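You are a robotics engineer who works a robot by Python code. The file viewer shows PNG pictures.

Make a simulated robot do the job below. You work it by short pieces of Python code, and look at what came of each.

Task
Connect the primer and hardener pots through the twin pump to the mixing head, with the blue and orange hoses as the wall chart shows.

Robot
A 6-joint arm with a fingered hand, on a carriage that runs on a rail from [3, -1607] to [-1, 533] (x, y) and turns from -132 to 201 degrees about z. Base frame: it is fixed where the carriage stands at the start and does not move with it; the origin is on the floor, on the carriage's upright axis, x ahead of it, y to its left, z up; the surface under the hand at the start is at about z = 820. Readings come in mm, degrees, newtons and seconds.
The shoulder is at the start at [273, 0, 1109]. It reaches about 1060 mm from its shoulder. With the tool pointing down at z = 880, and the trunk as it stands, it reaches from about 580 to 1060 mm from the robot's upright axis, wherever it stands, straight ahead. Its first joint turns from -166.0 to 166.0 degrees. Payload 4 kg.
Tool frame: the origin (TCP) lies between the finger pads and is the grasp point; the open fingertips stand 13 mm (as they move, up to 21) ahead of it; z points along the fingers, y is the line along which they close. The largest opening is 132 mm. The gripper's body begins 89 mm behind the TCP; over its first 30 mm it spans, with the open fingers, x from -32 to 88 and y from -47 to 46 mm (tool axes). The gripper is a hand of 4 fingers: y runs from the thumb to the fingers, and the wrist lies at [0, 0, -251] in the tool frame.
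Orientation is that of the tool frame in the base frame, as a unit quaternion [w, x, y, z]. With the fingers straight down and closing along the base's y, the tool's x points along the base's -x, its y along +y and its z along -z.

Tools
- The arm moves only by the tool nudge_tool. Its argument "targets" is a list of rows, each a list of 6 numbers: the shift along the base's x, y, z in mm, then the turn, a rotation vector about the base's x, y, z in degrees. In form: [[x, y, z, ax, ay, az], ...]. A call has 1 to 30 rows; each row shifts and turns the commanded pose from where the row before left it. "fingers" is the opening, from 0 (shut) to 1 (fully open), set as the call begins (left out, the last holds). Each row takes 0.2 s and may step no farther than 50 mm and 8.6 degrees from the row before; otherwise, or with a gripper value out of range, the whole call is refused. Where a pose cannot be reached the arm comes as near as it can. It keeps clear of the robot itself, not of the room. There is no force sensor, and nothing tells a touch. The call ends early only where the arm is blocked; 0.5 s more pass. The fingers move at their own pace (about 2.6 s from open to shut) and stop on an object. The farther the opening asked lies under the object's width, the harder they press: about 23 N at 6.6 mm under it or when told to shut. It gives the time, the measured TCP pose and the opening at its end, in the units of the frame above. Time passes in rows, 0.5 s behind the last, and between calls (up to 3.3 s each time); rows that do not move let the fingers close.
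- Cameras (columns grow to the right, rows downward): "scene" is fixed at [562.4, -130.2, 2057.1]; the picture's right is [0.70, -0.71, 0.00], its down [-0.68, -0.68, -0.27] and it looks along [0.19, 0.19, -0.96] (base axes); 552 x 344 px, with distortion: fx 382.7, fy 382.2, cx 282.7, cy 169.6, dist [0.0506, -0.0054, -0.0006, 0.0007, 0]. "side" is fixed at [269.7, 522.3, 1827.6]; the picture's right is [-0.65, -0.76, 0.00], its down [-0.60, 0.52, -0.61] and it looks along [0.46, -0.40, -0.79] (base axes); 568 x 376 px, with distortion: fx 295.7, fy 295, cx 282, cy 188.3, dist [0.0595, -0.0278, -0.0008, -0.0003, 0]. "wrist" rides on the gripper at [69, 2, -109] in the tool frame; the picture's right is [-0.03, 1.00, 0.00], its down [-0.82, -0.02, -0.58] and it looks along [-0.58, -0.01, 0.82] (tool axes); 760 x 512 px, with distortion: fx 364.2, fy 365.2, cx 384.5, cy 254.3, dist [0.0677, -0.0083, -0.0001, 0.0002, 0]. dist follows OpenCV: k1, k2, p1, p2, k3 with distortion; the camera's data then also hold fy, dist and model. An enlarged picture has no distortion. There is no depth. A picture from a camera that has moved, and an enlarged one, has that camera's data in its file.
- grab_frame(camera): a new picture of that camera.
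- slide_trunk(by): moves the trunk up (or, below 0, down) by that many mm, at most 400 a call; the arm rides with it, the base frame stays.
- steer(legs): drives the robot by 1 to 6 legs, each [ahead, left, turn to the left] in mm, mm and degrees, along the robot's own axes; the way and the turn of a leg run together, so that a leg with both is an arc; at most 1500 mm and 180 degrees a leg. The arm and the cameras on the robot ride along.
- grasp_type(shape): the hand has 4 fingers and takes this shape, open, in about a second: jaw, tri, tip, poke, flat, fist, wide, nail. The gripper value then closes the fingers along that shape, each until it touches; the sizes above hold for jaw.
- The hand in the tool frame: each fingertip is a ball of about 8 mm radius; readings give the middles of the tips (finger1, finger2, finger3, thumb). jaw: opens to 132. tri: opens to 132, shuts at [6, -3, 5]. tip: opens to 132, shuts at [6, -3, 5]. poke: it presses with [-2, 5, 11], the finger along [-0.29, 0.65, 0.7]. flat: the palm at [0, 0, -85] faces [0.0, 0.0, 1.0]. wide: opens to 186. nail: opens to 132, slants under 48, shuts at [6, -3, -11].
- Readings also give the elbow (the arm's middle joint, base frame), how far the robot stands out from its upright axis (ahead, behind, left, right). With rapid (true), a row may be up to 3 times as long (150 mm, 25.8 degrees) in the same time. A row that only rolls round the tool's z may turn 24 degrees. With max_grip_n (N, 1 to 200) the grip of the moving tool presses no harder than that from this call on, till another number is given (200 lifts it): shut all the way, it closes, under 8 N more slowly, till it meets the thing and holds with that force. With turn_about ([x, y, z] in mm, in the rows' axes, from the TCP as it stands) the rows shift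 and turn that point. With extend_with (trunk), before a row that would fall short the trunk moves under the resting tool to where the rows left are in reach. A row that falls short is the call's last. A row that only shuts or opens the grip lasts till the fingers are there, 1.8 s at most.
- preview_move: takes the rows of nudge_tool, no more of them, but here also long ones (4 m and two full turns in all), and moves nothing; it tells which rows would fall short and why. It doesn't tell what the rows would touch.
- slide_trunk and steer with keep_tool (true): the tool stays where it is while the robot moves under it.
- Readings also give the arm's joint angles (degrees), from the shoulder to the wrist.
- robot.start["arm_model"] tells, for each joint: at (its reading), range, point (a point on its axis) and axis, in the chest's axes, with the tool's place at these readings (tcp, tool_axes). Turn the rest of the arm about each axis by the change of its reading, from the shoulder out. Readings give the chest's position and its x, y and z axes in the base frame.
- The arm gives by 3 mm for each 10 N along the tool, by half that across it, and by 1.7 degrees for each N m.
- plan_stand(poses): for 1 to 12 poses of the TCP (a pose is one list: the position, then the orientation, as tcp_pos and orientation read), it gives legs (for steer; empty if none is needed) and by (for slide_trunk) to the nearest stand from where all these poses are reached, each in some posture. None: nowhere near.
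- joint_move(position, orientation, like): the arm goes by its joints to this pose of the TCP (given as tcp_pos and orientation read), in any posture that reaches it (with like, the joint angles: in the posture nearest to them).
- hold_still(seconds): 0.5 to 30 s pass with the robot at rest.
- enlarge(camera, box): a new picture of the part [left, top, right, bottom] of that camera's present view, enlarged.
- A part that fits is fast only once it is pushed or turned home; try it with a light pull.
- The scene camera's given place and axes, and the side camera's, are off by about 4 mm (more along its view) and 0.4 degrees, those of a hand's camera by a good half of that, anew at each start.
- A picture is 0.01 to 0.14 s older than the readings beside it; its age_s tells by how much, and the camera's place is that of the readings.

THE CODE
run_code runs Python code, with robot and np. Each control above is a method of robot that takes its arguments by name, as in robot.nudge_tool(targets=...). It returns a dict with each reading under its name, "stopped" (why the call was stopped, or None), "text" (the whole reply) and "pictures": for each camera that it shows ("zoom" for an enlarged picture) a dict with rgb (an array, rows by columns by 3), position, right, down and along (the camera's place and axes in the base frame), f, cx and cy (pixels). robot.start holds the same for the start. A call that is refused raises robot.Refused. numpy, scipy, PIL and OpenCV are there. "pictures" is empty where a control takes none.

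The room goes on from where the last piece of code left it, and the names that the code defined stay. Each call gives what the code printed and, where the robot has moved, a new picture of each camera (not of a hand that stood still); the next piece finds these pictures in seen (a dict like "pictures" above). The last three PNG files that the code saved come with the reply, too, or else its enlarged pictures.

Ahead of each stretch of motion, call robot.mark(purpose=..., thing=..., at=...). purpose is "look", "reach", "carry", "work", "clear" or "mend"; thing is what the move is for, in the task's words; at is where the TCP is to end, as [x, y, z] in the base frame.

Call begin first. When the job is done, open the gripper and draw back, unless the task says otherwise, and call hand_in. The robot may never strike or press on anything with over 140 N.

Request:
begin()

```text
The code runs in /workdir/runs/start0.
time_s: 0.0
tcp_pos: [622.7, -415.0, 1218.0]
orientation: [0.001, 0.0, 1.0, 0.0]
grip_width: 131.9
shape: jaw
fingertips: [[17.9, 74.5, 5.3], [-17.6, 74.0, 5.2], [-17.3, -74.2, 5.0], [19.1, -73.9, 4.8]]
joint angles: [49.9, 17.6, 0.0, 83.4, 0.0, 79.1, -139.9]
elbow: [382.4, -127.2, 1502.9]
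trunk travel left (down, up): [-425.0, 203.0]
robot x, y, heading: [0.3, 2.1, -0.1]
stands out: [678.0, 300.0, 763.0, 1837.0]
chest position: [272.3, -0.4, 1108.9]
chest axes: [[1.0, 0.0, 0.0], [0.0, 1.0, 0.0], [0.0, 0.0, 1.0]]
at 0 s; pictures: scene, wrist, side
```

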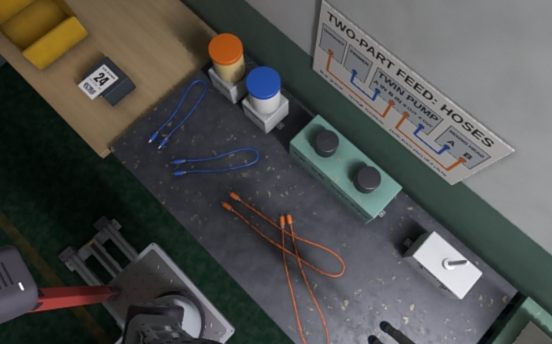

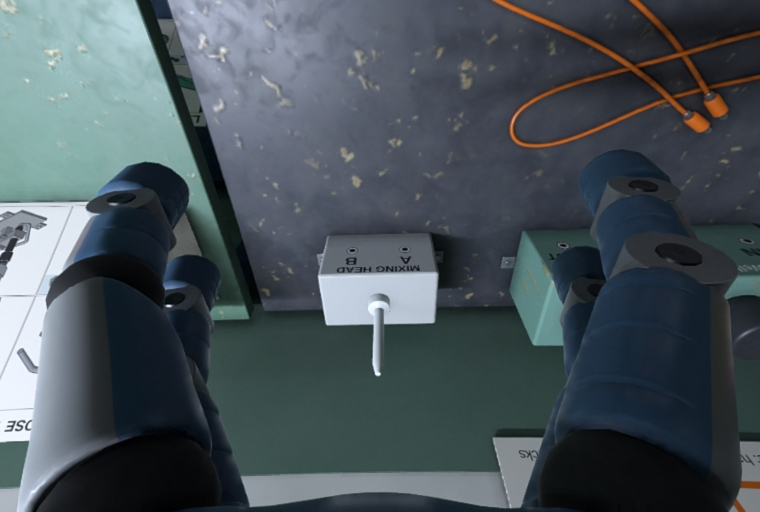

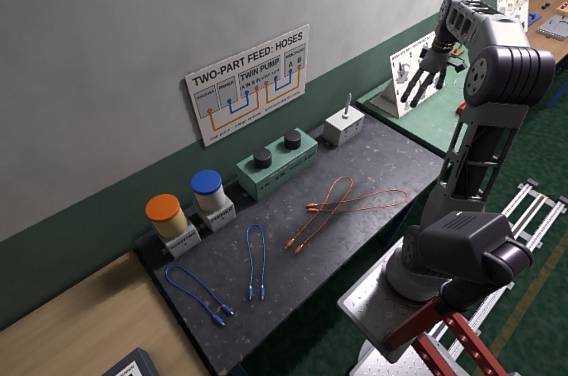

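```python
import numpy as np, cv2
from PIL import Image
print(robot.start.keys())
print(robot.start['arm_model'])
def save(p,name):
    Image.fromarray(p['rgb']).save(name)
r=robot.enlarge(camera='side',box=[180,20,315,150]); save(r['pictures']['zoom'],'z1.png'); print({k:v for k,v in r['pictures']['zoom'].items() if k!='rgb'}, r['pictures']['zoom']['rgb'].shape)
r=robot.enlarge(camera='scene',box=[305,0,520,190]); save(r['pictures']['zoom'],'z2.png')
r=robot.enlarge(camera='side',box=[230,110,330,210]); save(r['pictures']['zoom'],'z3.png')
```

```text
dict_keys(['stopped', 'text', 'time_s', 'tcp_pos', 'orientation', 'grip_width', 'shape', 'fingertips', 'joint angles', 'elbow', 'trunk travel left (down, up)', 'robot x, y, heading', 'stands out', 'chest position', 'chest axes', 'pictures', 'arm_model'])
{'at': [49.87, 17.56, 0.0, 83.36, -0.01, 79.07, -139.86], 'range': [[-164.0, 164.0], [-84.0, 118.0], [0.0, 0.0], [2.0, 147.0], [-164.0, 164.0], [-115.0, 115.0], [-172.0, 172.0]], 'point': [[0.0, 0.0, -162.5], [0.0, 0.0, 0.0], [24.7, -29.3, 121.3], [107.1, -127.0, 392.2], [188.1, -223.1, 408.7], [349.9, -415.1, 360.2], [349.9, -415.1, 290.2]], 'axis': [[0.0, 0.0, -1.0], [0.7645, 0.6446, 0.0], [0.0, 0.0, 0.0], [0.7645, 0.6446, 0.0], [0.6329, -0.7507, -0.1895], [0.7645, 0.6446, -0.0001], [0.0, -0.0001, -1.0]], 'slides': [False, False, False, False, False, False, False], 'tcp': [349.9, -415.1, 108.9], 'tool_axes': [[-1.0, 0.0, 0.0], [0.0, 1.0, -0.0001], [0.0, -0.0001, -1.0]]}
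{'position': array([ 269.7,  522.3, 1827.6]), 'right': array([-0.6549, -0.7558,  0.    ]), 'down': array([-0.5997,  0.5196, -0.6086]), 'along': array([ 0.46  , -0.3986, -0.7934]), 'f': 872.0, 'cx': 384.6, 'cy': 488.7, 'age_s': 0.041} (377, 568, 3)
at 0 s; pictures: z1.png, z2.png, z3.png
```

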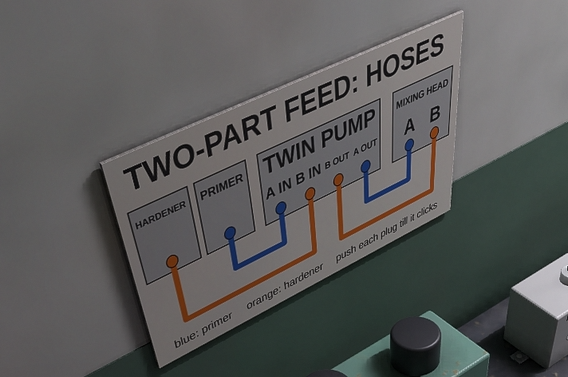

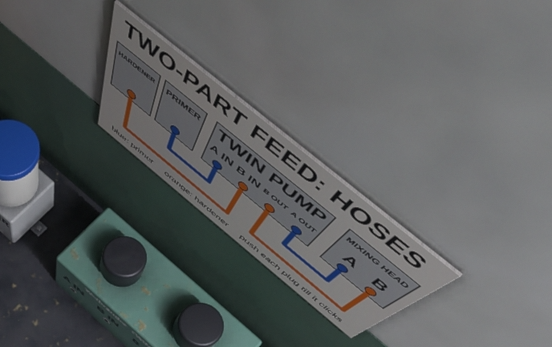

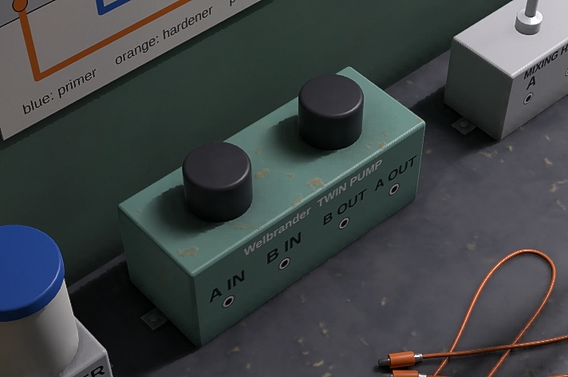

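```python
Z={}
def zoom(cam,box,name,scale=1):
    r=robot.enlarge(camera=cam,box=box); p=r['pictures']['zoom']; Z[name]=p
    im=Image.fromarray(p['rgb'])
    if scale!=1: im=im.resize((int(im.width*scale),int(im.height*scale)),Image.LANCZOS)
    im.save(name+'.png'); print(name,p['rgb'].shape,p['f'],p['cx'],p['cy'])
    return p
zoom('side',[140,180,245,260],'s_pots',2)
zoom('side',[315,90,375,150],'s_head',2)
zoom('side',[230,135,330,205],'s_pump',2)
```

```text
s_pots (377, 568, 3) 1393.5 701.3 39.1
s_head (377, 568, 3) 1866.7 -111.1 617.1
s_pump (377, 568, 3) 1588.6 294.5 286.4
at 0 s; pictures: s_pots.png, s_head.png, s_pump.png
```

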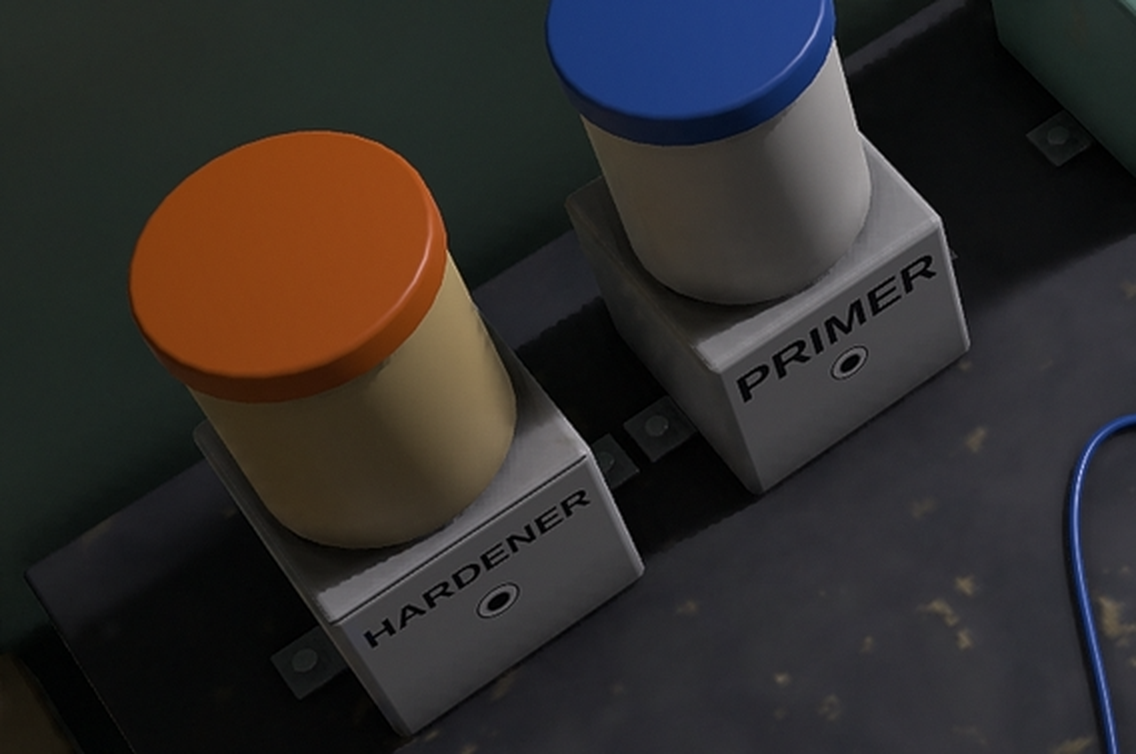

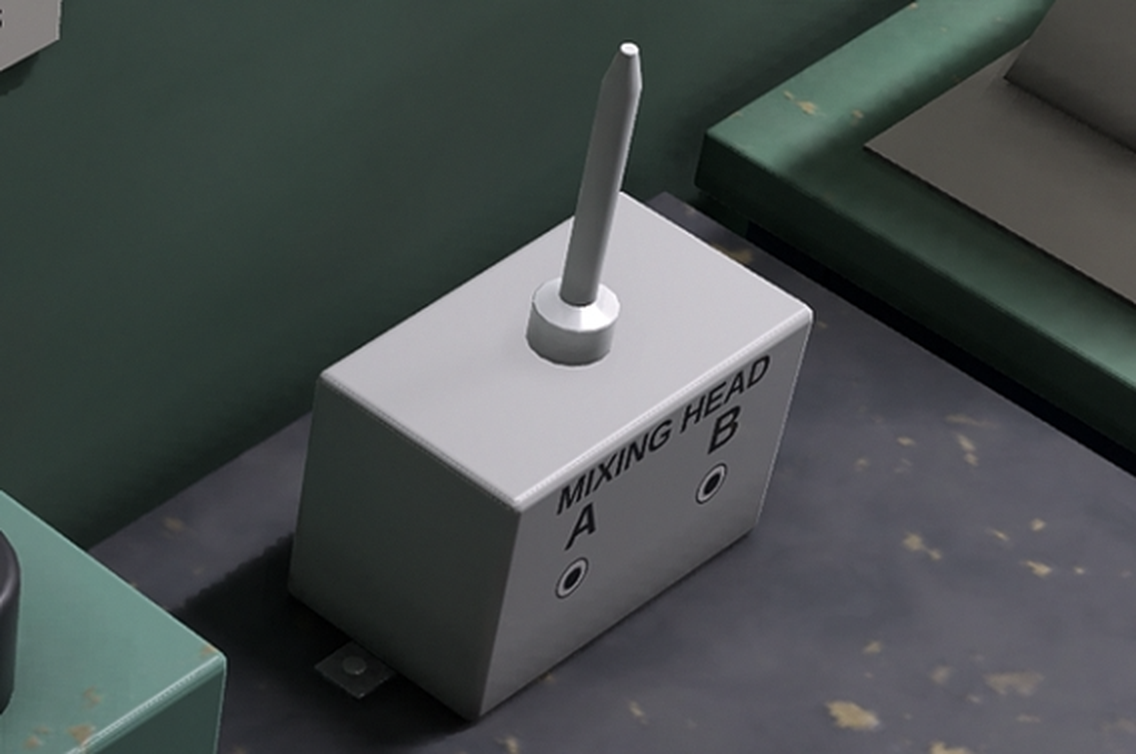

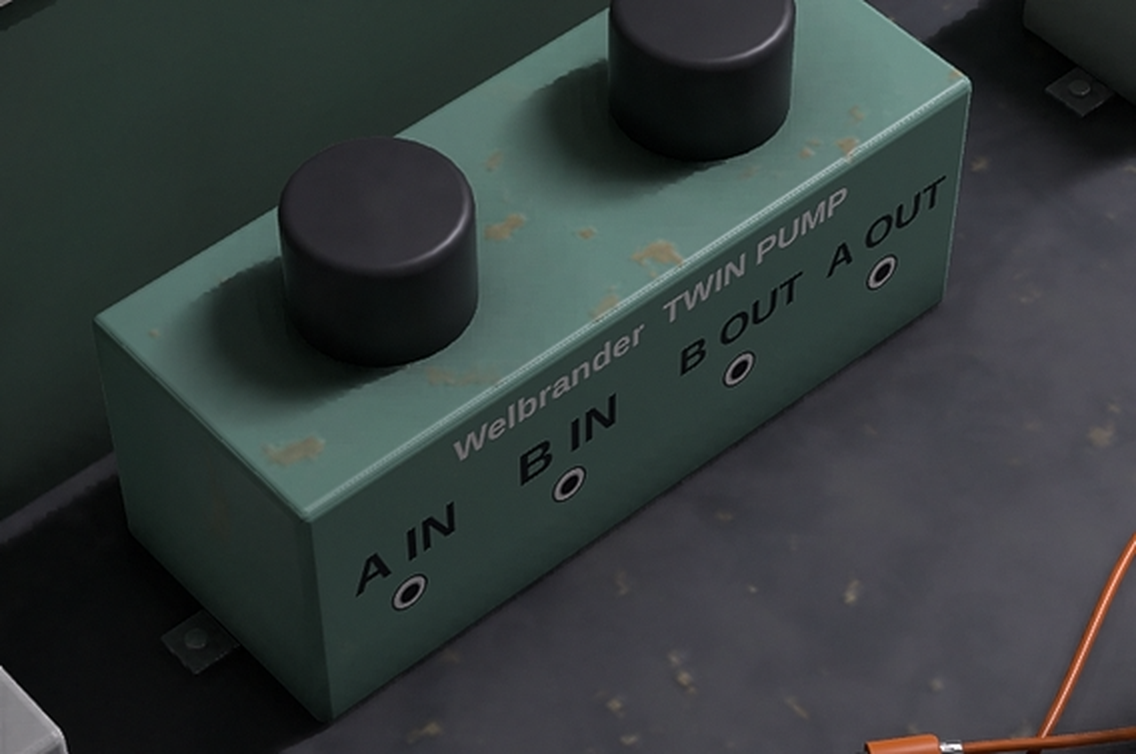

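```python
zoom('scene',[135,70,275,190],'c_blue',2)
zoom('scene',[205,180,365,344],'c_or',2)
zoom('side',[155,215,285,335],'s_blue',2)
```

```text
c_blue (347, 552, 3) 1107.7 499.4 287.5
c_or (347, 552, 3) 815.5 271.1 -22.2
s_blue (377, 568, 3) 936.4 478.2 -84.0
at 0 s; pictures: c_blue.png, c_or.png, s_blue.png
```

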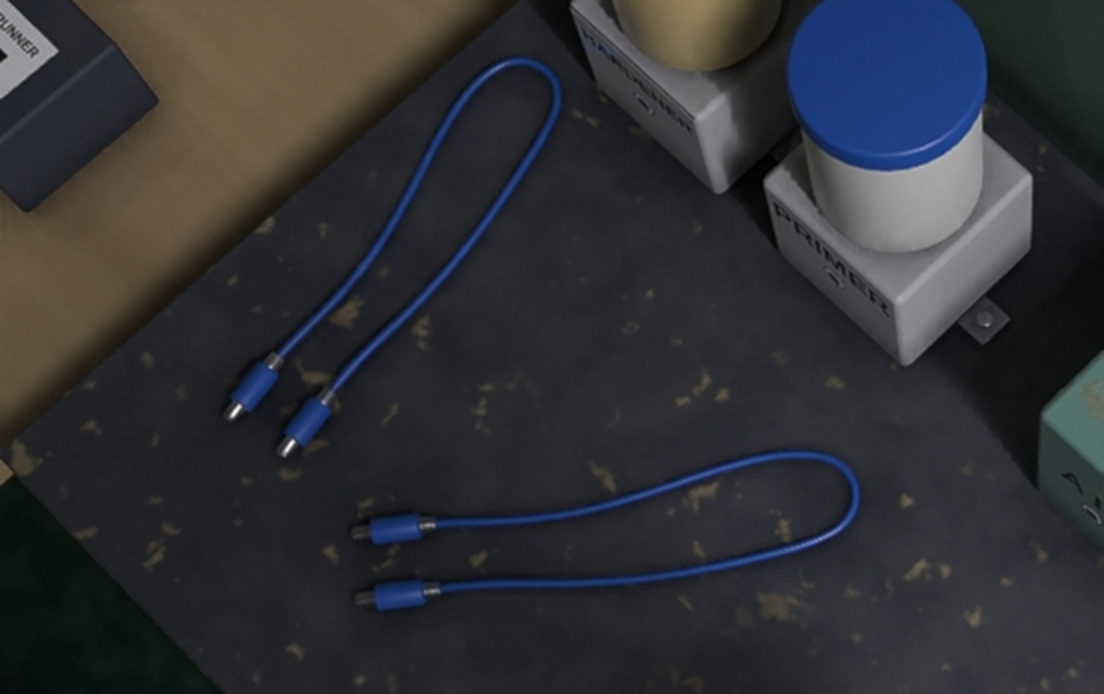

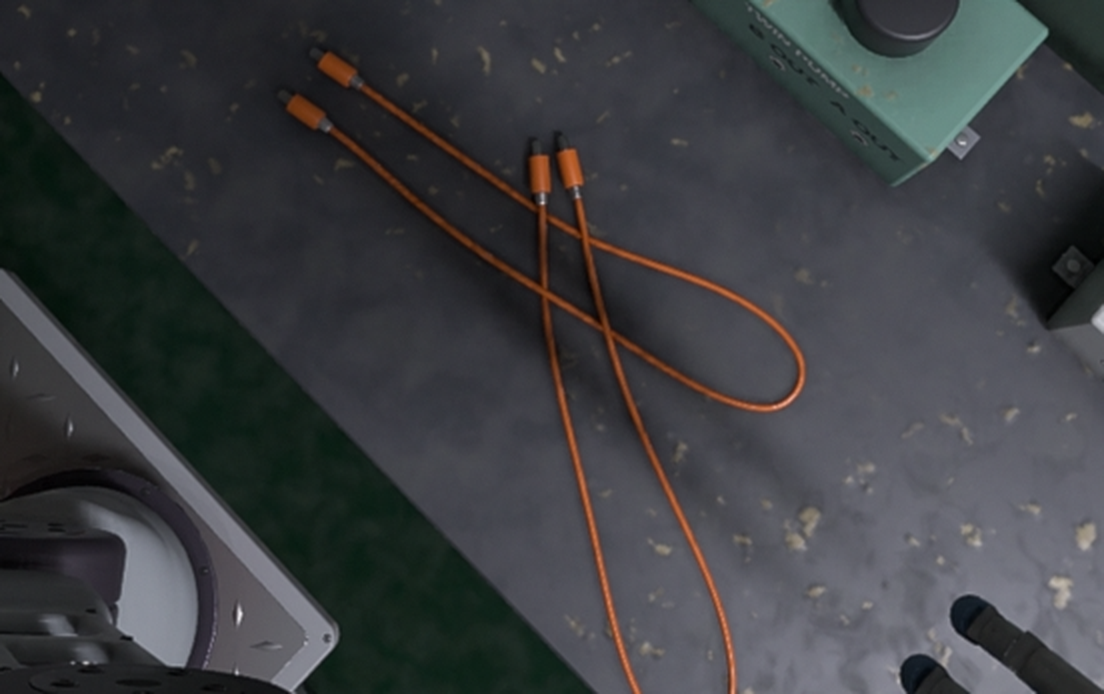

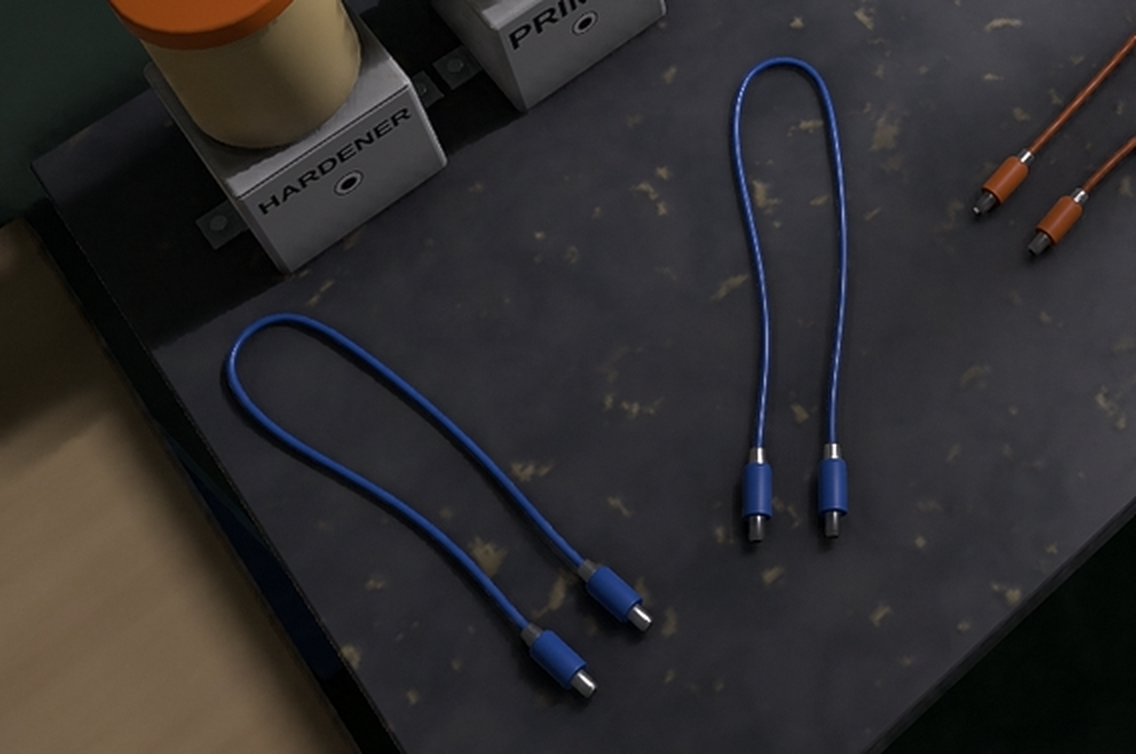

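```python
def ray(p,u,v):
    if 'dist' in p and p.get('dist') is not None:
        K=np.array([[p['f'],0,p['cx']],[0,p.get('fy',p['f']),p['cy']],[0,0,1]])
        x,y=cv2.undistortPoints(np.array([[[u,v]]],float),K,np.array(p['dist'],float))[0,0]
    else:
        x,y=(u-p['cx'])/p['f'],(v-p['cy'])/p['f']
    d=x*np.array(p['right'])+y*np.array(p['down'])+np.array(p['along'])
    return np.array(p['position'],float),d/np.linalg.norm(d)
def R2(name,u,v,s=2):
    return ray(Z[name],(u+0.5)/s-0.5,(v+0.5)/s-0.5)
def tri(*rays):
    A=np.zeros((3,3));b=np.zeros(3)
    for o,d in rays:
        M=np.eye(3)-np.outer(d,d);A+=M;b+=M@o
    x=np.linalg.solve(A,b)
    return x,[round(float(np.linalg.norm(np.cross(x-o,d))),1) for o,d in rays]
def onz(r,z):
    o,d=r; return o+d*(z-o[2])/d[2]
def onx(r,x):
    o,d=r; return o+d*(x-o[0])/d[0]
def proj(p,X):
    X=np.atleast_2d(X)-np.array(p['position'])
    c=np.stack([X@p['right'],X@p['down'],X@p['along']],1)
    x,y=c[:,0]/c[:,2],c[:,1]/c[:,2]
    if 'dist' in p and p.get('dist') is not None:
        k1,k2,p1,p2,k3=p['dist']; r2=x*x+y*y; q=1+k1*r2+k2*r2**2+k3*r2**3
        x,y=x*q+2*p1*x*y+p2*(r2+2*x*x), y*q+p1*(r2+2*y*y)+2*p2*x*y
    return np.stack([p['cx']+p['f']*x,p['cy']+p.get('fy',p['f'])*y],1)
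np.set_printoptions(precision=1,suppress=True)
print({k:v for k,v in robot.start['pictures']['wrist'].items() if k!='rgb'})
print('hard',tri(R2('c_blue',645,104),R2('s_pots',498,601)))
print('prim',tri(R2('c_blue',835,279),R2('s_pots',849,362)))
print('ain',tri(R2('c_blue',1094,514),R2('s_pump',409,592)))
print('bout',tri(R2('c_or',778,63),R2('s_pump',738,369)))
print('aout',tri(R2('c_or',860,139),R2('s_pump',881,272)))
print('prim corner bottom right',tri(R2('c_blue',906,364),R2('s_pots',969,347)))
print('hard corner bottom right',tri(R2('c_blue',720,194),R2('s_pots',643,573)))
print('pump corner bottom right',tri(R2('c_or',895,185),R2('s_pump',943,303)))
print('head corner bottom left',tri(R2('c_or',1051,326),R2('s_head',477,720)))
for a,b in [((254,386),(557,659)),((308,421),(613,592)),((396,529),(757,489)),((400,595),(832,485))]:
    print('blue',tri(R2('c_blue',*a),R2('s_blue',*b)))
for a,b in [((337,68),(1005,177)),((305,111),(1060,219))]:
    print('or',tri(R2('c_or',*a),R2('s_blue',*b)))
zoom('side',[275,170,415,260],'s_or',2)
zoom('wrist',[300,200,460,300],'w_head',1.5)
zoom('wrist',[640,60,760,150],'w_or',1.5)
```

```text
{'position': array([ 554.2, -411.8, 1326. ]), 'right': array([0., 1., 0.]), 'down': array([ 0.8, -0. ,  0.6]), 'along': array([ 0.6, -0. , -0.8]), 'f': 364.2, 'cx': 384.5, 'cy': 254.3, 'fy': 365.2, 'dist': array([ 0.1, -0. , -0. ,  0. ,  0. ]), 'model': 'radial', 'age_s': 0.045}
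hard (array([862.7, 462.5, 864.9]), [1.4, 1.4])
prim (array([864. , 301.5, 864.6]), [1.6, 1.6])
ain (array([866.8,  94.9, 862.3]), [0.8, 0.8])
bout (array([867.9, -76. , 862.4]), [0.7, 0.7])
aout (array([ 868.8, -157.5,  861.2]), [1.0, 1.0])
prim corner bottom right (array([866.6, 248.4, 817.8]), [0.7, 0.7])
hard corner bottom right (array([865.6, 409.2, 816.3]), [1.3, 1.3])
pump corner bottom right (array([ 873.1, -202.2,  807.5]), [0.8, 0.8])
head corner bottom left (array([ 874.3, -355. ,  809.4]), [1.8, 1.8])
blue (array([585. , 513.7, 821.7]), [2.3, 2.3])
blue (array([593.2, 473.8, 822.3]), [2.4, 2.4])
blue (array([586. , 385.8, 823.9]), [2.6, 2.6])
blue (array([561.5, 354.2, 823.6]), [2.7, 2.7])
or (array([636.6, 164.9, 825.9]), [1.5, 1.5])
or (array([596.2, 158.2, 824.2]), [1.3, 1.3])
s_or (377, 568, 3) 1211.8 28.5 78.9
w_head (511, 760, 3) 1735.9 401.2 275.7
w_or (511, 760, 3) 2126.9 -1367.8 1083.5
at 0 s; pictures: s_or.png, w_head.png, w_or.png
```

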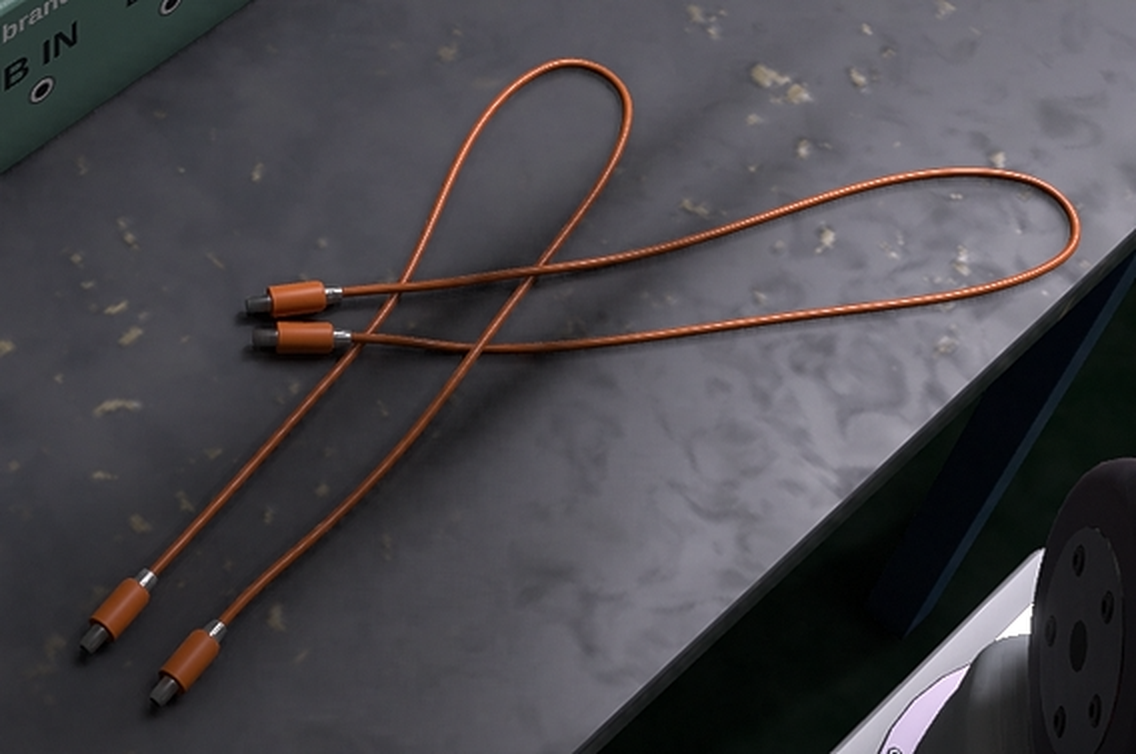

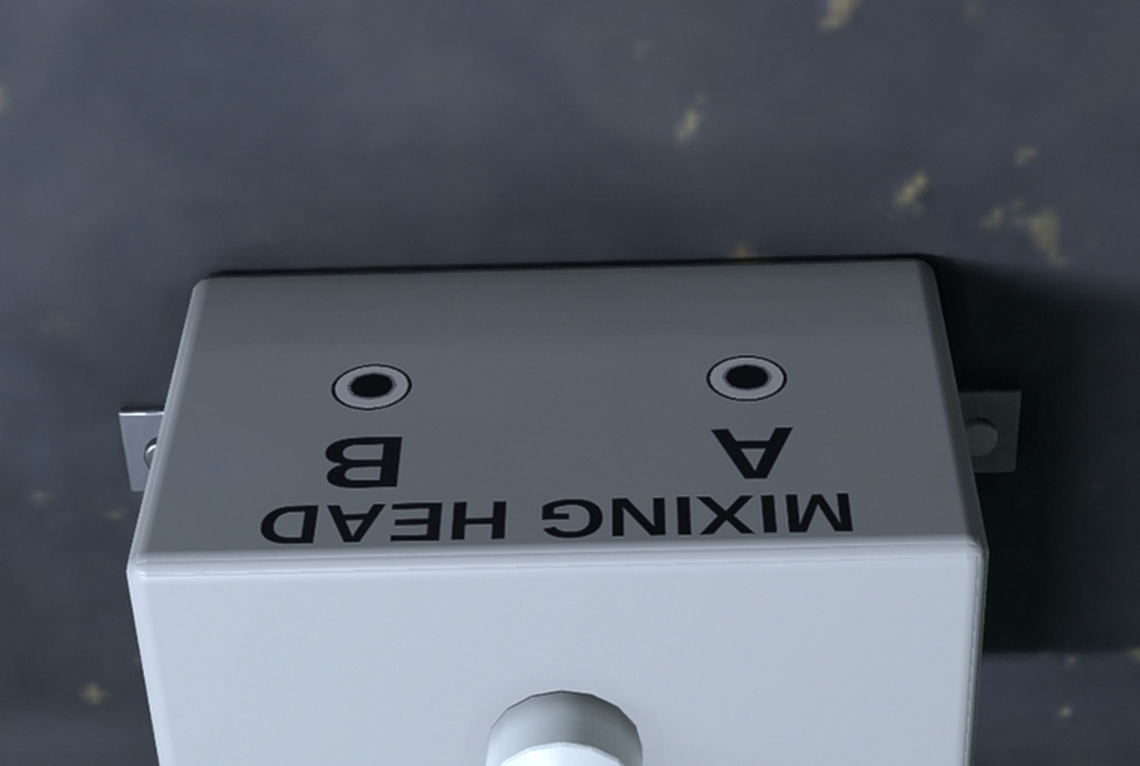

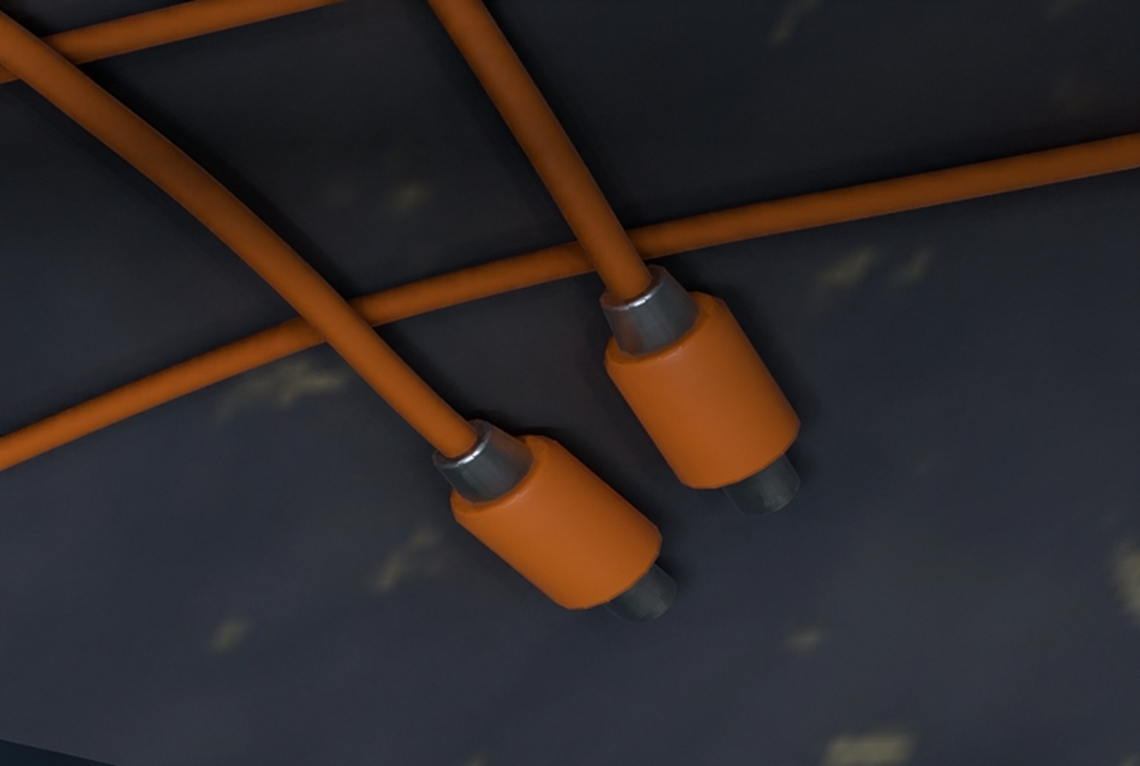

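```python
zoom('side',[300,192,354,222],'s_x',2)
zoom('wrist',[560,0,720,110],'w_x',1.5)
zoom('side',[405,35,475,115],'s_hand',2)
```

```text
s_x (377, 568, 3) 3122.2 -189.7 -9.8
w_x (511, 760, 3) 1737.6 -780.7 1161.6
s_hand (377, 568, 3) 1415.9 -457.1 720.4
at 0 s; pictures: s_x.png, w_x.png, s_hand.png
```

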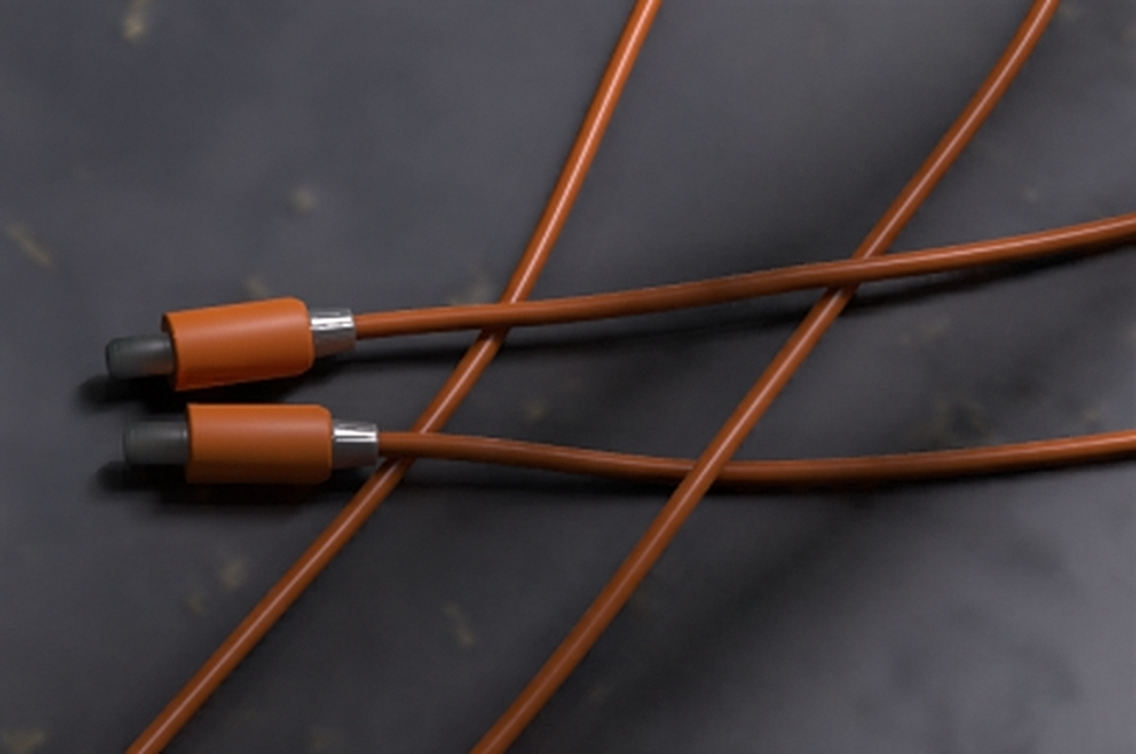

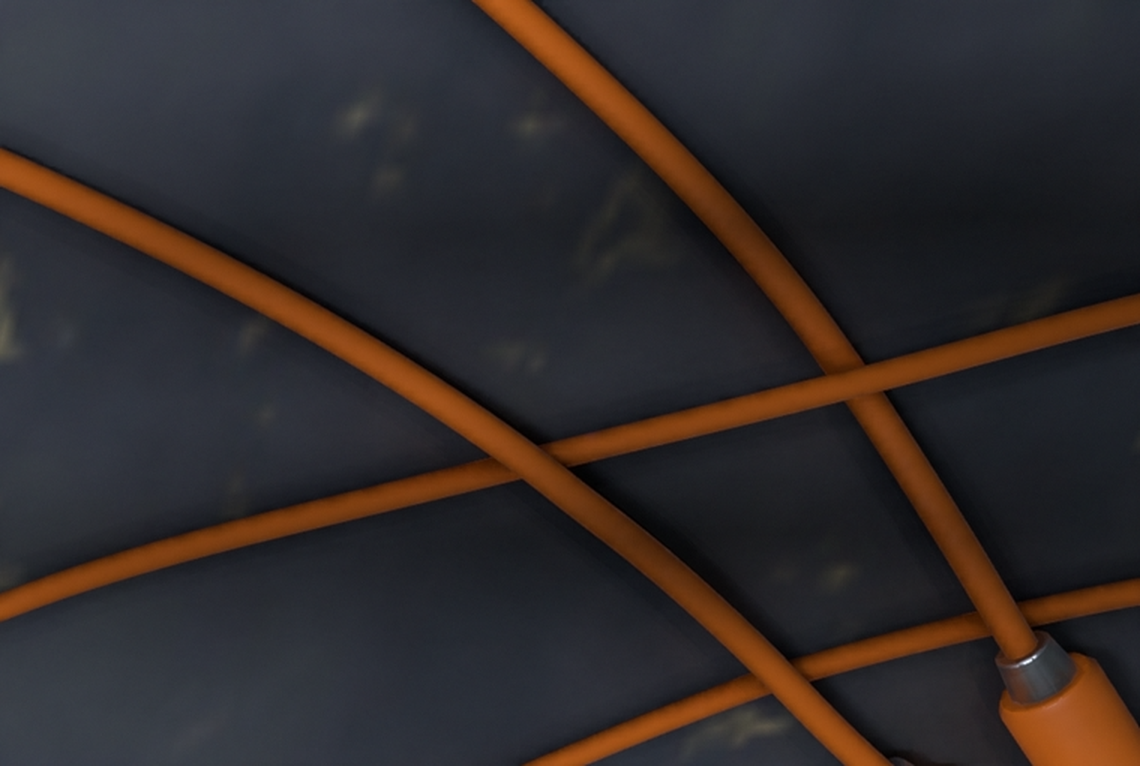

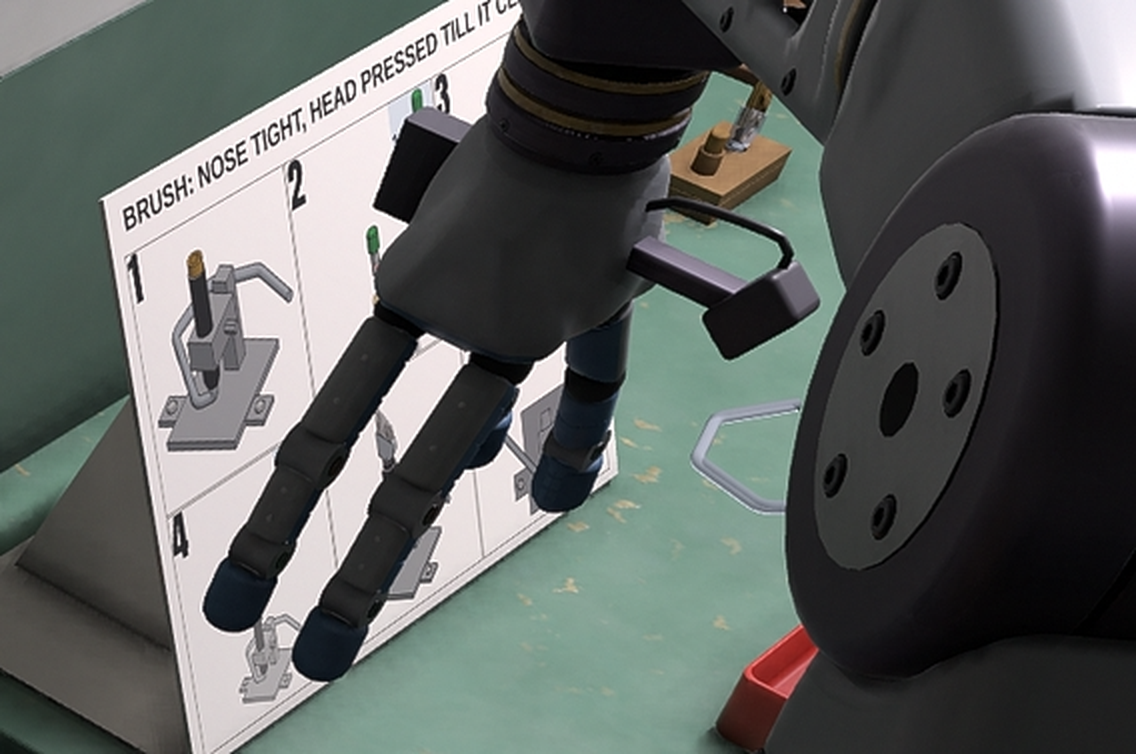

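```python
def tiles(cam,x0,y0,x1,y1,w,h):
    out=[]
    xs=np.linspace(x0,x1-w,int(np.ceil((x1-x0-w)/(w*0.85)))+1); ys=np.linspace(y0,y1-h,int(np.ceil((y1-y0-h)/(h*0.85)))+1)
    for y in ys:
        for x in xs:
            out.append(robot.enlarge(camera=cam,box=[int(x),int(y),int(x+w),int(y+h)])['pictures']['zoom'])
    return out
T0={'scene':tiles('scene',105,30,530,344,138,86),'side':tiles('side',130,90,450,376,110,73),'wrist':tiles('wrist',150,0,760,340,250,170)}
print({k:len(v) for k,v in T0.items()})
def ortho(ts,z,xr=(400,1000),yr=(-640,660),res=1.0,pose=None):
    xs=np.arange(xr[1],xr[0],-res); ys=np.arange(yr[1],yr[0],-res)
    X,Y=np.meshgrid(xs,ys,indexing='ij'); P=np.stack([X.ravel(),Y.ravel(),np.full(X.size,z)],1)
    acc=np.zeros(X.shape+(3,)); W=np.zeros(X.shape)
    for p in ts:
        q=dict(p); 
        if pose: q.update(pose)
        uv=proj(q,P).astype(np.float32); u=uv[:,0].reshape(X.shape); v=uv[:,1].reshape(X.shape)
        h,w=p['rgb'].shape[:2]
        wt=np.clip(np.minimum(np.minimum(u,w-1-u),np.minimum(v,h-1-v)),0,30)
        acc+=cv2.remap(p['rgb'],u,v,cv2.INTER_CUBIC)*wt[...,None]; W+=wt
    return (acc/np.maximum(W,1e-6)[...,None]).clip(0,255).astype(np.uint8)
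O={k:ortho(v,816) for k,v in T0.items()}
def grid(im,xr=(400,1000),yr=(-640,660),res=1.0,step=100):
    im=(255*(im/255.)**0.7).astype(np.uint8).copy()
    for x in range(int(np.ceil(xr[0]/step))*step,xr[1]+1,step):
        r=int((xr[1]-x)/res); cv2.line(im,(0,r),(8,r),(255,255,0),1); cv2.putText(im,str(x),(10,r+4),0,0.4,(255,255,0),1)
        for y in range(int(np.ceil(yr[0]/step))*step,yr[1]+1,step):
            c=int((yr[1]-y)/res); cv2.drawMarker(im,(c,r),(255,255,0),cv2.MARKER_CROSS,5)
    for y in range(int(np.ceil(yr[0]/step))*step,yr[1]+1,step):
        c=int((yr[1]-y)/res); cv2.putText(im,str(y),(c-12,im.shape[0]-5),0,0.4,(255,255,0),1)
    return im
for k in O: Image.fromarray(grid(O[k])).save('o_'+k+'.png')
```

```text
{'scene': 20, 'side': 20, 'wrist': 9}
at 0 s; pictures: o_scene.png, o_side.png, o_wrist.png
```

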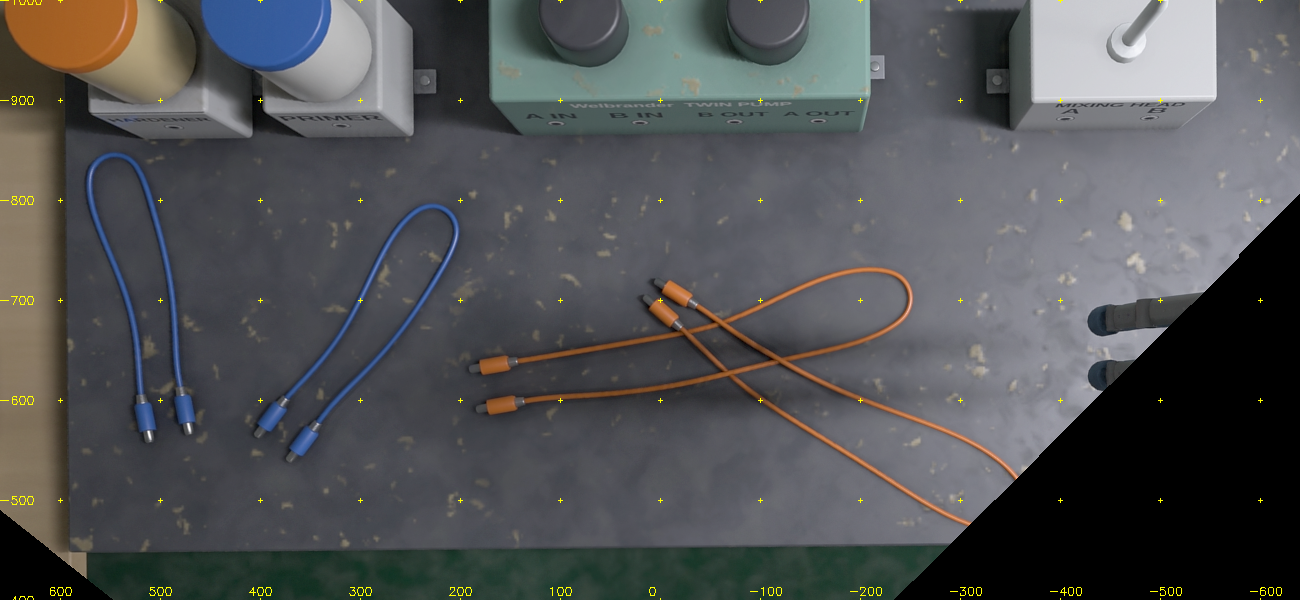

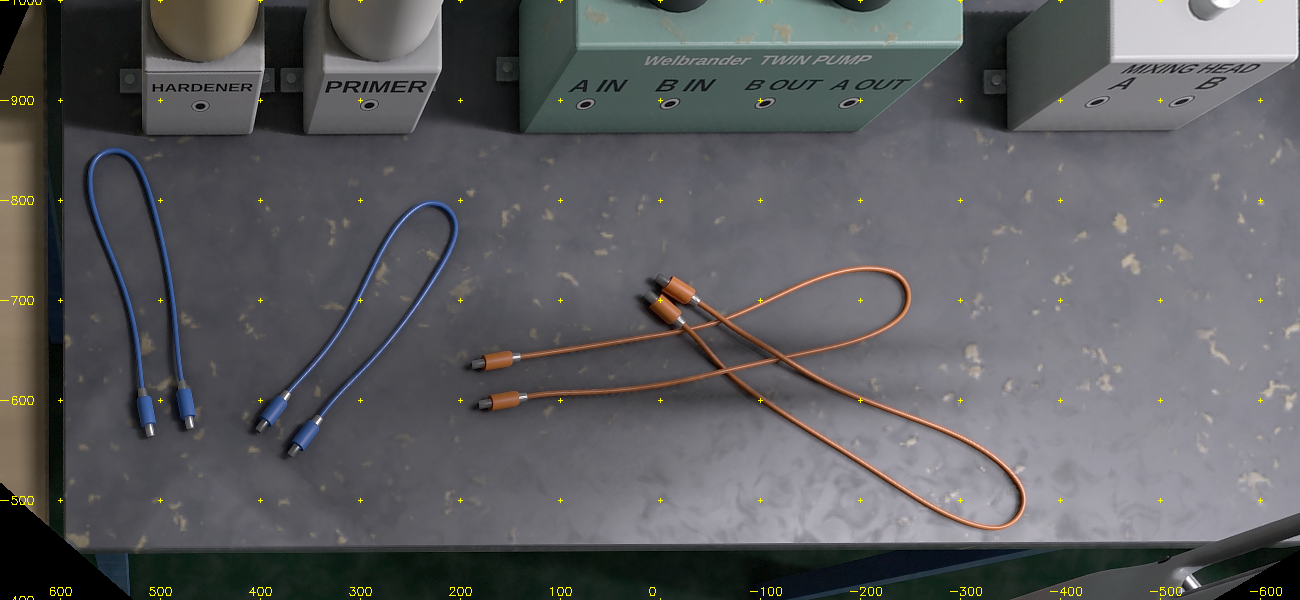

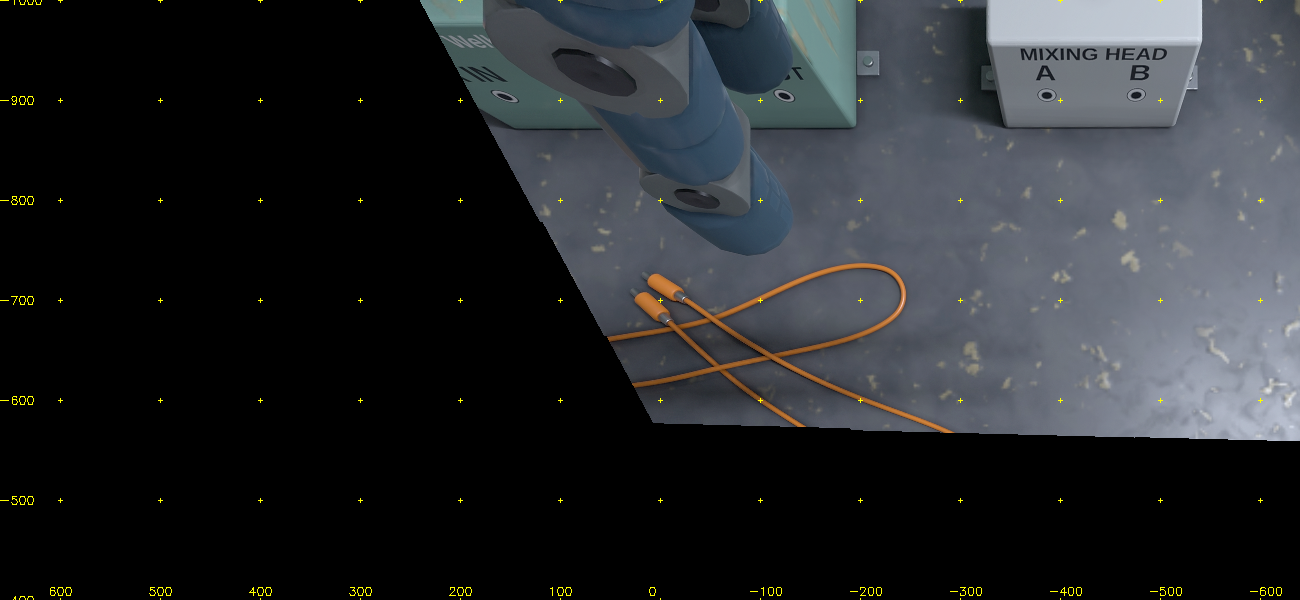

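```python
from scipy.optimize import least_squares
from scipy.spatial.transform import Rotation as Rot
XR=(400,1000);YR=(-640,660)
def spk(im):
    f=im.astype(np.float32); g=f[...,0]+f[...,1]*0.5-f[...,2]*1.0
    s=cv2.GaussianBlur(f.sum(2),(0,0),15)+20
    g=g/s; return cv2.GaussianBlur(g,(0,0),1.2)-cv2.GaussianBlur(g,(0,0),8)
def bad(im):
    h=cv2.cvtColor(im,cv2.COLOR_RGB2HSV); m=((h[...,1]>95)&(h[...,2]>40))|(im.sum(2)<10)
    return cv2.dilate(m.astype(np.uint8),np.ones((17,17)))>0
def match(A,B,mA,mB,r=12,s=14,thr=0.8,pts=None):
    a,b=spk(A),spk(B); out=[]
    if pts is None:
        pts=cv2.goodFeaturesToTrack(a,600,0.01,14,mask=(cv2.erode((~mA).astype(np.uint8),np.ones((2*r,2*r)))),blockSize=9)[:,0].astype(int)
    for u,v in pts:
        if min(u,v)<r+s or u>=a.shape[1]-r-s or v>=a.shape[0]-r-s: continue
        if mB[v-r:v+r,u-r:u+r].any(): continue
        c=cv2.matchTemplate(b[v-r-s:v+r+s+1,u-r-s:u+r+s+1],a[v-r:v+r+1,u-r:u+r+1],cv2.TM_CCOEFF_NORMED)
        j,i=np.unravel_index(c.argmax(),c.shape)
        if c[j,i]<thr or min(i,j)==0 or max(i,j)==2*s: continue
        du=0.5*(c[j,i-1]-c[j,i+1])/(c[j,i-1]-2*c[j,i]+c[j,i+1]); dv=0.5*(c[j-1,i]-c[j+1,i])/(c[j-1,i]-2*c[j,i]+c[j+1,i])
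        out.append((u,v,u+i-s+du,v+j-s+dv))
    return np.array(out)
M={}
for k in O:
    m=bad(O[k]); m[:150]=True; m[540:]=True; m[:,:75]=True; M[k]=m
M['wrist'][:265,560:810]=True; M['scene'][280:400,1070:]=True
def o2w(u,v,z=816): return np.stack([XR[1]-v,YR[1]-u,np.full(np.shape(u),z)],-1)
MT={}
for a,b in [('side','scene'),('side','wrist'),('scene','wrist')]:
    m=match(O[a],O[b],M[a],M[b]); MT[a,b]=m; print(a,b,len(m),np.median(m[:,2:]-m[:,:2],0))
cam0={k:dict(position=np.array(T0[k][0]['position']),R=np.stack([T0[k][0][n] for n in ('right','down','along')],1)) for k in T0}
names=['scene','side','wrist']
def corr(x,k,P):  # nominal world point -> corrected ray
    i=names.index(k); d=P-cam0[k]['position']; return cam0[k]['position']+x[6*i:6*i+3], Rot.from_rotvec(np.radians(x[6*i+3:6*i+6])).apply(d)
def res(x):
    r=[]
    for (a,b),m in MT.items():
        q=[]
        for k,P in ((a,o2w(m[:,0],m[:,1])),(b,o2w(m[:,2],m[:,3]))):
            o,d=corr(x,k,P); q.append(o+d*((x[18]-o[2])/d[:,2])[:,None])
        r.append(((q[0]-q[1])[:,:2]/0.4).ravel())
    sig=np.array([3,3,4,.25,.25,.25]*2+[1.5,1.5,1.5,.15,.15,.15])
    return np.concatenate(r+[x[:18]/sig,[(x[18]-820)/5]])
s=least_squares(res,np.r_[np.zeros(18),816],loss='soft_l1'); XC=s.x
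np.set_printoptions(precision=2,suppress=True)
print(XC[:18].reshape(3,6),XC[18],np.median(np.abs(res(XC)))*0.4)
print(np.sqrt(np.diag(np.linalg.inv(s.jac.T@s.jac))))
```

```text
side scene 118 [3.1 1.5]
side wrist 60 [-0.9 -2.8]
scene wrist 33 [-5.9 -2. ]
[[ 2.68  1.14 -4.21  0.15  0.03 -0.21]
 [ 0.09  0.48 -1.71 -0.1  -0.1  -0.01]
 [-0.56 -0.4   0.83 -0.04  0.07  0.12]] 818.853123864683 0.11210686914103007
[1.97 1.59 2.61 0.05 0.07 0.12 2.19 2.57 2.27 0.03 0.03 0.12 1.49 1.45
 1.59 0.07 0.1  0.12 2.31]
at 0 s; pictures: none, as the robot has not moved
```

```python
def fix(p,k):
    q=dict(p); i=names.index(k)
    if k=='wrist': return q
    Rm=Rot.from_rotvec(np.radians(XC[6*i+3:6*i+6])).as_matrix()@cam0[k]['R']
    q.update(position=cam0[k]['position']+XC[6*i:6*i+3],right=Rm[:,0],down=Rm[:,1],along=Rm[:,2]); return q
RAW={k:robot.start['pictures'][k] for k in names}
def look(k,X,half=25,raw=None):
    # enlarged picture round a world point
    raw=raw or RAW[k]; H,W=raw['rgb'].shape[:2]
    u,v=proj(raw,X)[0]; hw=half; hh=half*H/W
    u=np.clip(u,hw,W-hw); v=np.clip(v,hh,H-hh)
    p=robot.enlarge(camera=k,box=[int(u-hw),int(v-hh),int(u+hw),int(v+hh)])['pictures']['zoom']
    return fix(p,k)
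def warp(p,C,e1,e2,w,h,res):
    a=(np.arange(int(w/res))-int(w/res)/2+.5)*res; b=(np.arange(int(h/res))-int(h/res)/2+.5)*res
    A,B=np.meshgrid(a,b); P=np.array(C)+A[...,None]*np.array(e1)+B[...,None]*np.array(e2)
    uv=proj(p,P.reshape(-1,3)).astype(np.float32).reshape(A.shape+(2,))
    return cv2.remap(p['rgb'],uv[...,0],uv[...,1],cv2.INTER_CUBIC)
def gam(im,g=0.6): return (255*(im/255.)**g).astype(np.uint8)
SO={'H':[868,461,865],'P':[868,300,865],'AIN':[870,95,865],'BIN':[870,10,865],'BOUT':[870,-75,865],'AOUT':[870,-157,865],'HA':[870,-390,865],'HB':[870,-472,865]}
SV={}
rows=[]
for k in ('side','scene'):
    row=[]
    for n,c in SO.items():
        p=look(k,c,30); SV[k,n]=p
        w=gam(warp(p,[870,c[1],865],[0,-1,0],[0,0,-1],36,36,0.24)); cv2.drawMarker(w,(75,75),(255,0,0),cv2.MARKER_CROSS,10); row.append(w)
    rows.append(np.hstack(row))
Image.fromarray(np.vstack(rows)).save('a.png')
PL={'B1a':[586,513,828],'B1b':[594,474,828],'B2a':[587,385,828],'B2b':[562,354,828],'P1a':[637,165,828],'P1b':[597,158,828],'P2a':[690,-4,828],'P2b':[708,-18,828]}
rows=[]
for k in ('side','scene'):
    row=[]
    for n in ('B1a','B2a','P1a','P2a'):
        c=(np.array(PL[n])+PL[{'B1a':'B1b','B2a':'B2b','P1a':'P1b','P2a':'P2b'}[n]])/2
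        p=look(k,c,32); SV[k,n]=p
        w=gam(warp(p,c,[0,-1,0],[-1,0,0],90,90,0.25)); row.append(w)
    rows.append(np.hstack(row))
Image.fromarray(np.vstack(rows)).save('b.png')
```

```text
at 0 s; pictures: a.png, b.png
```

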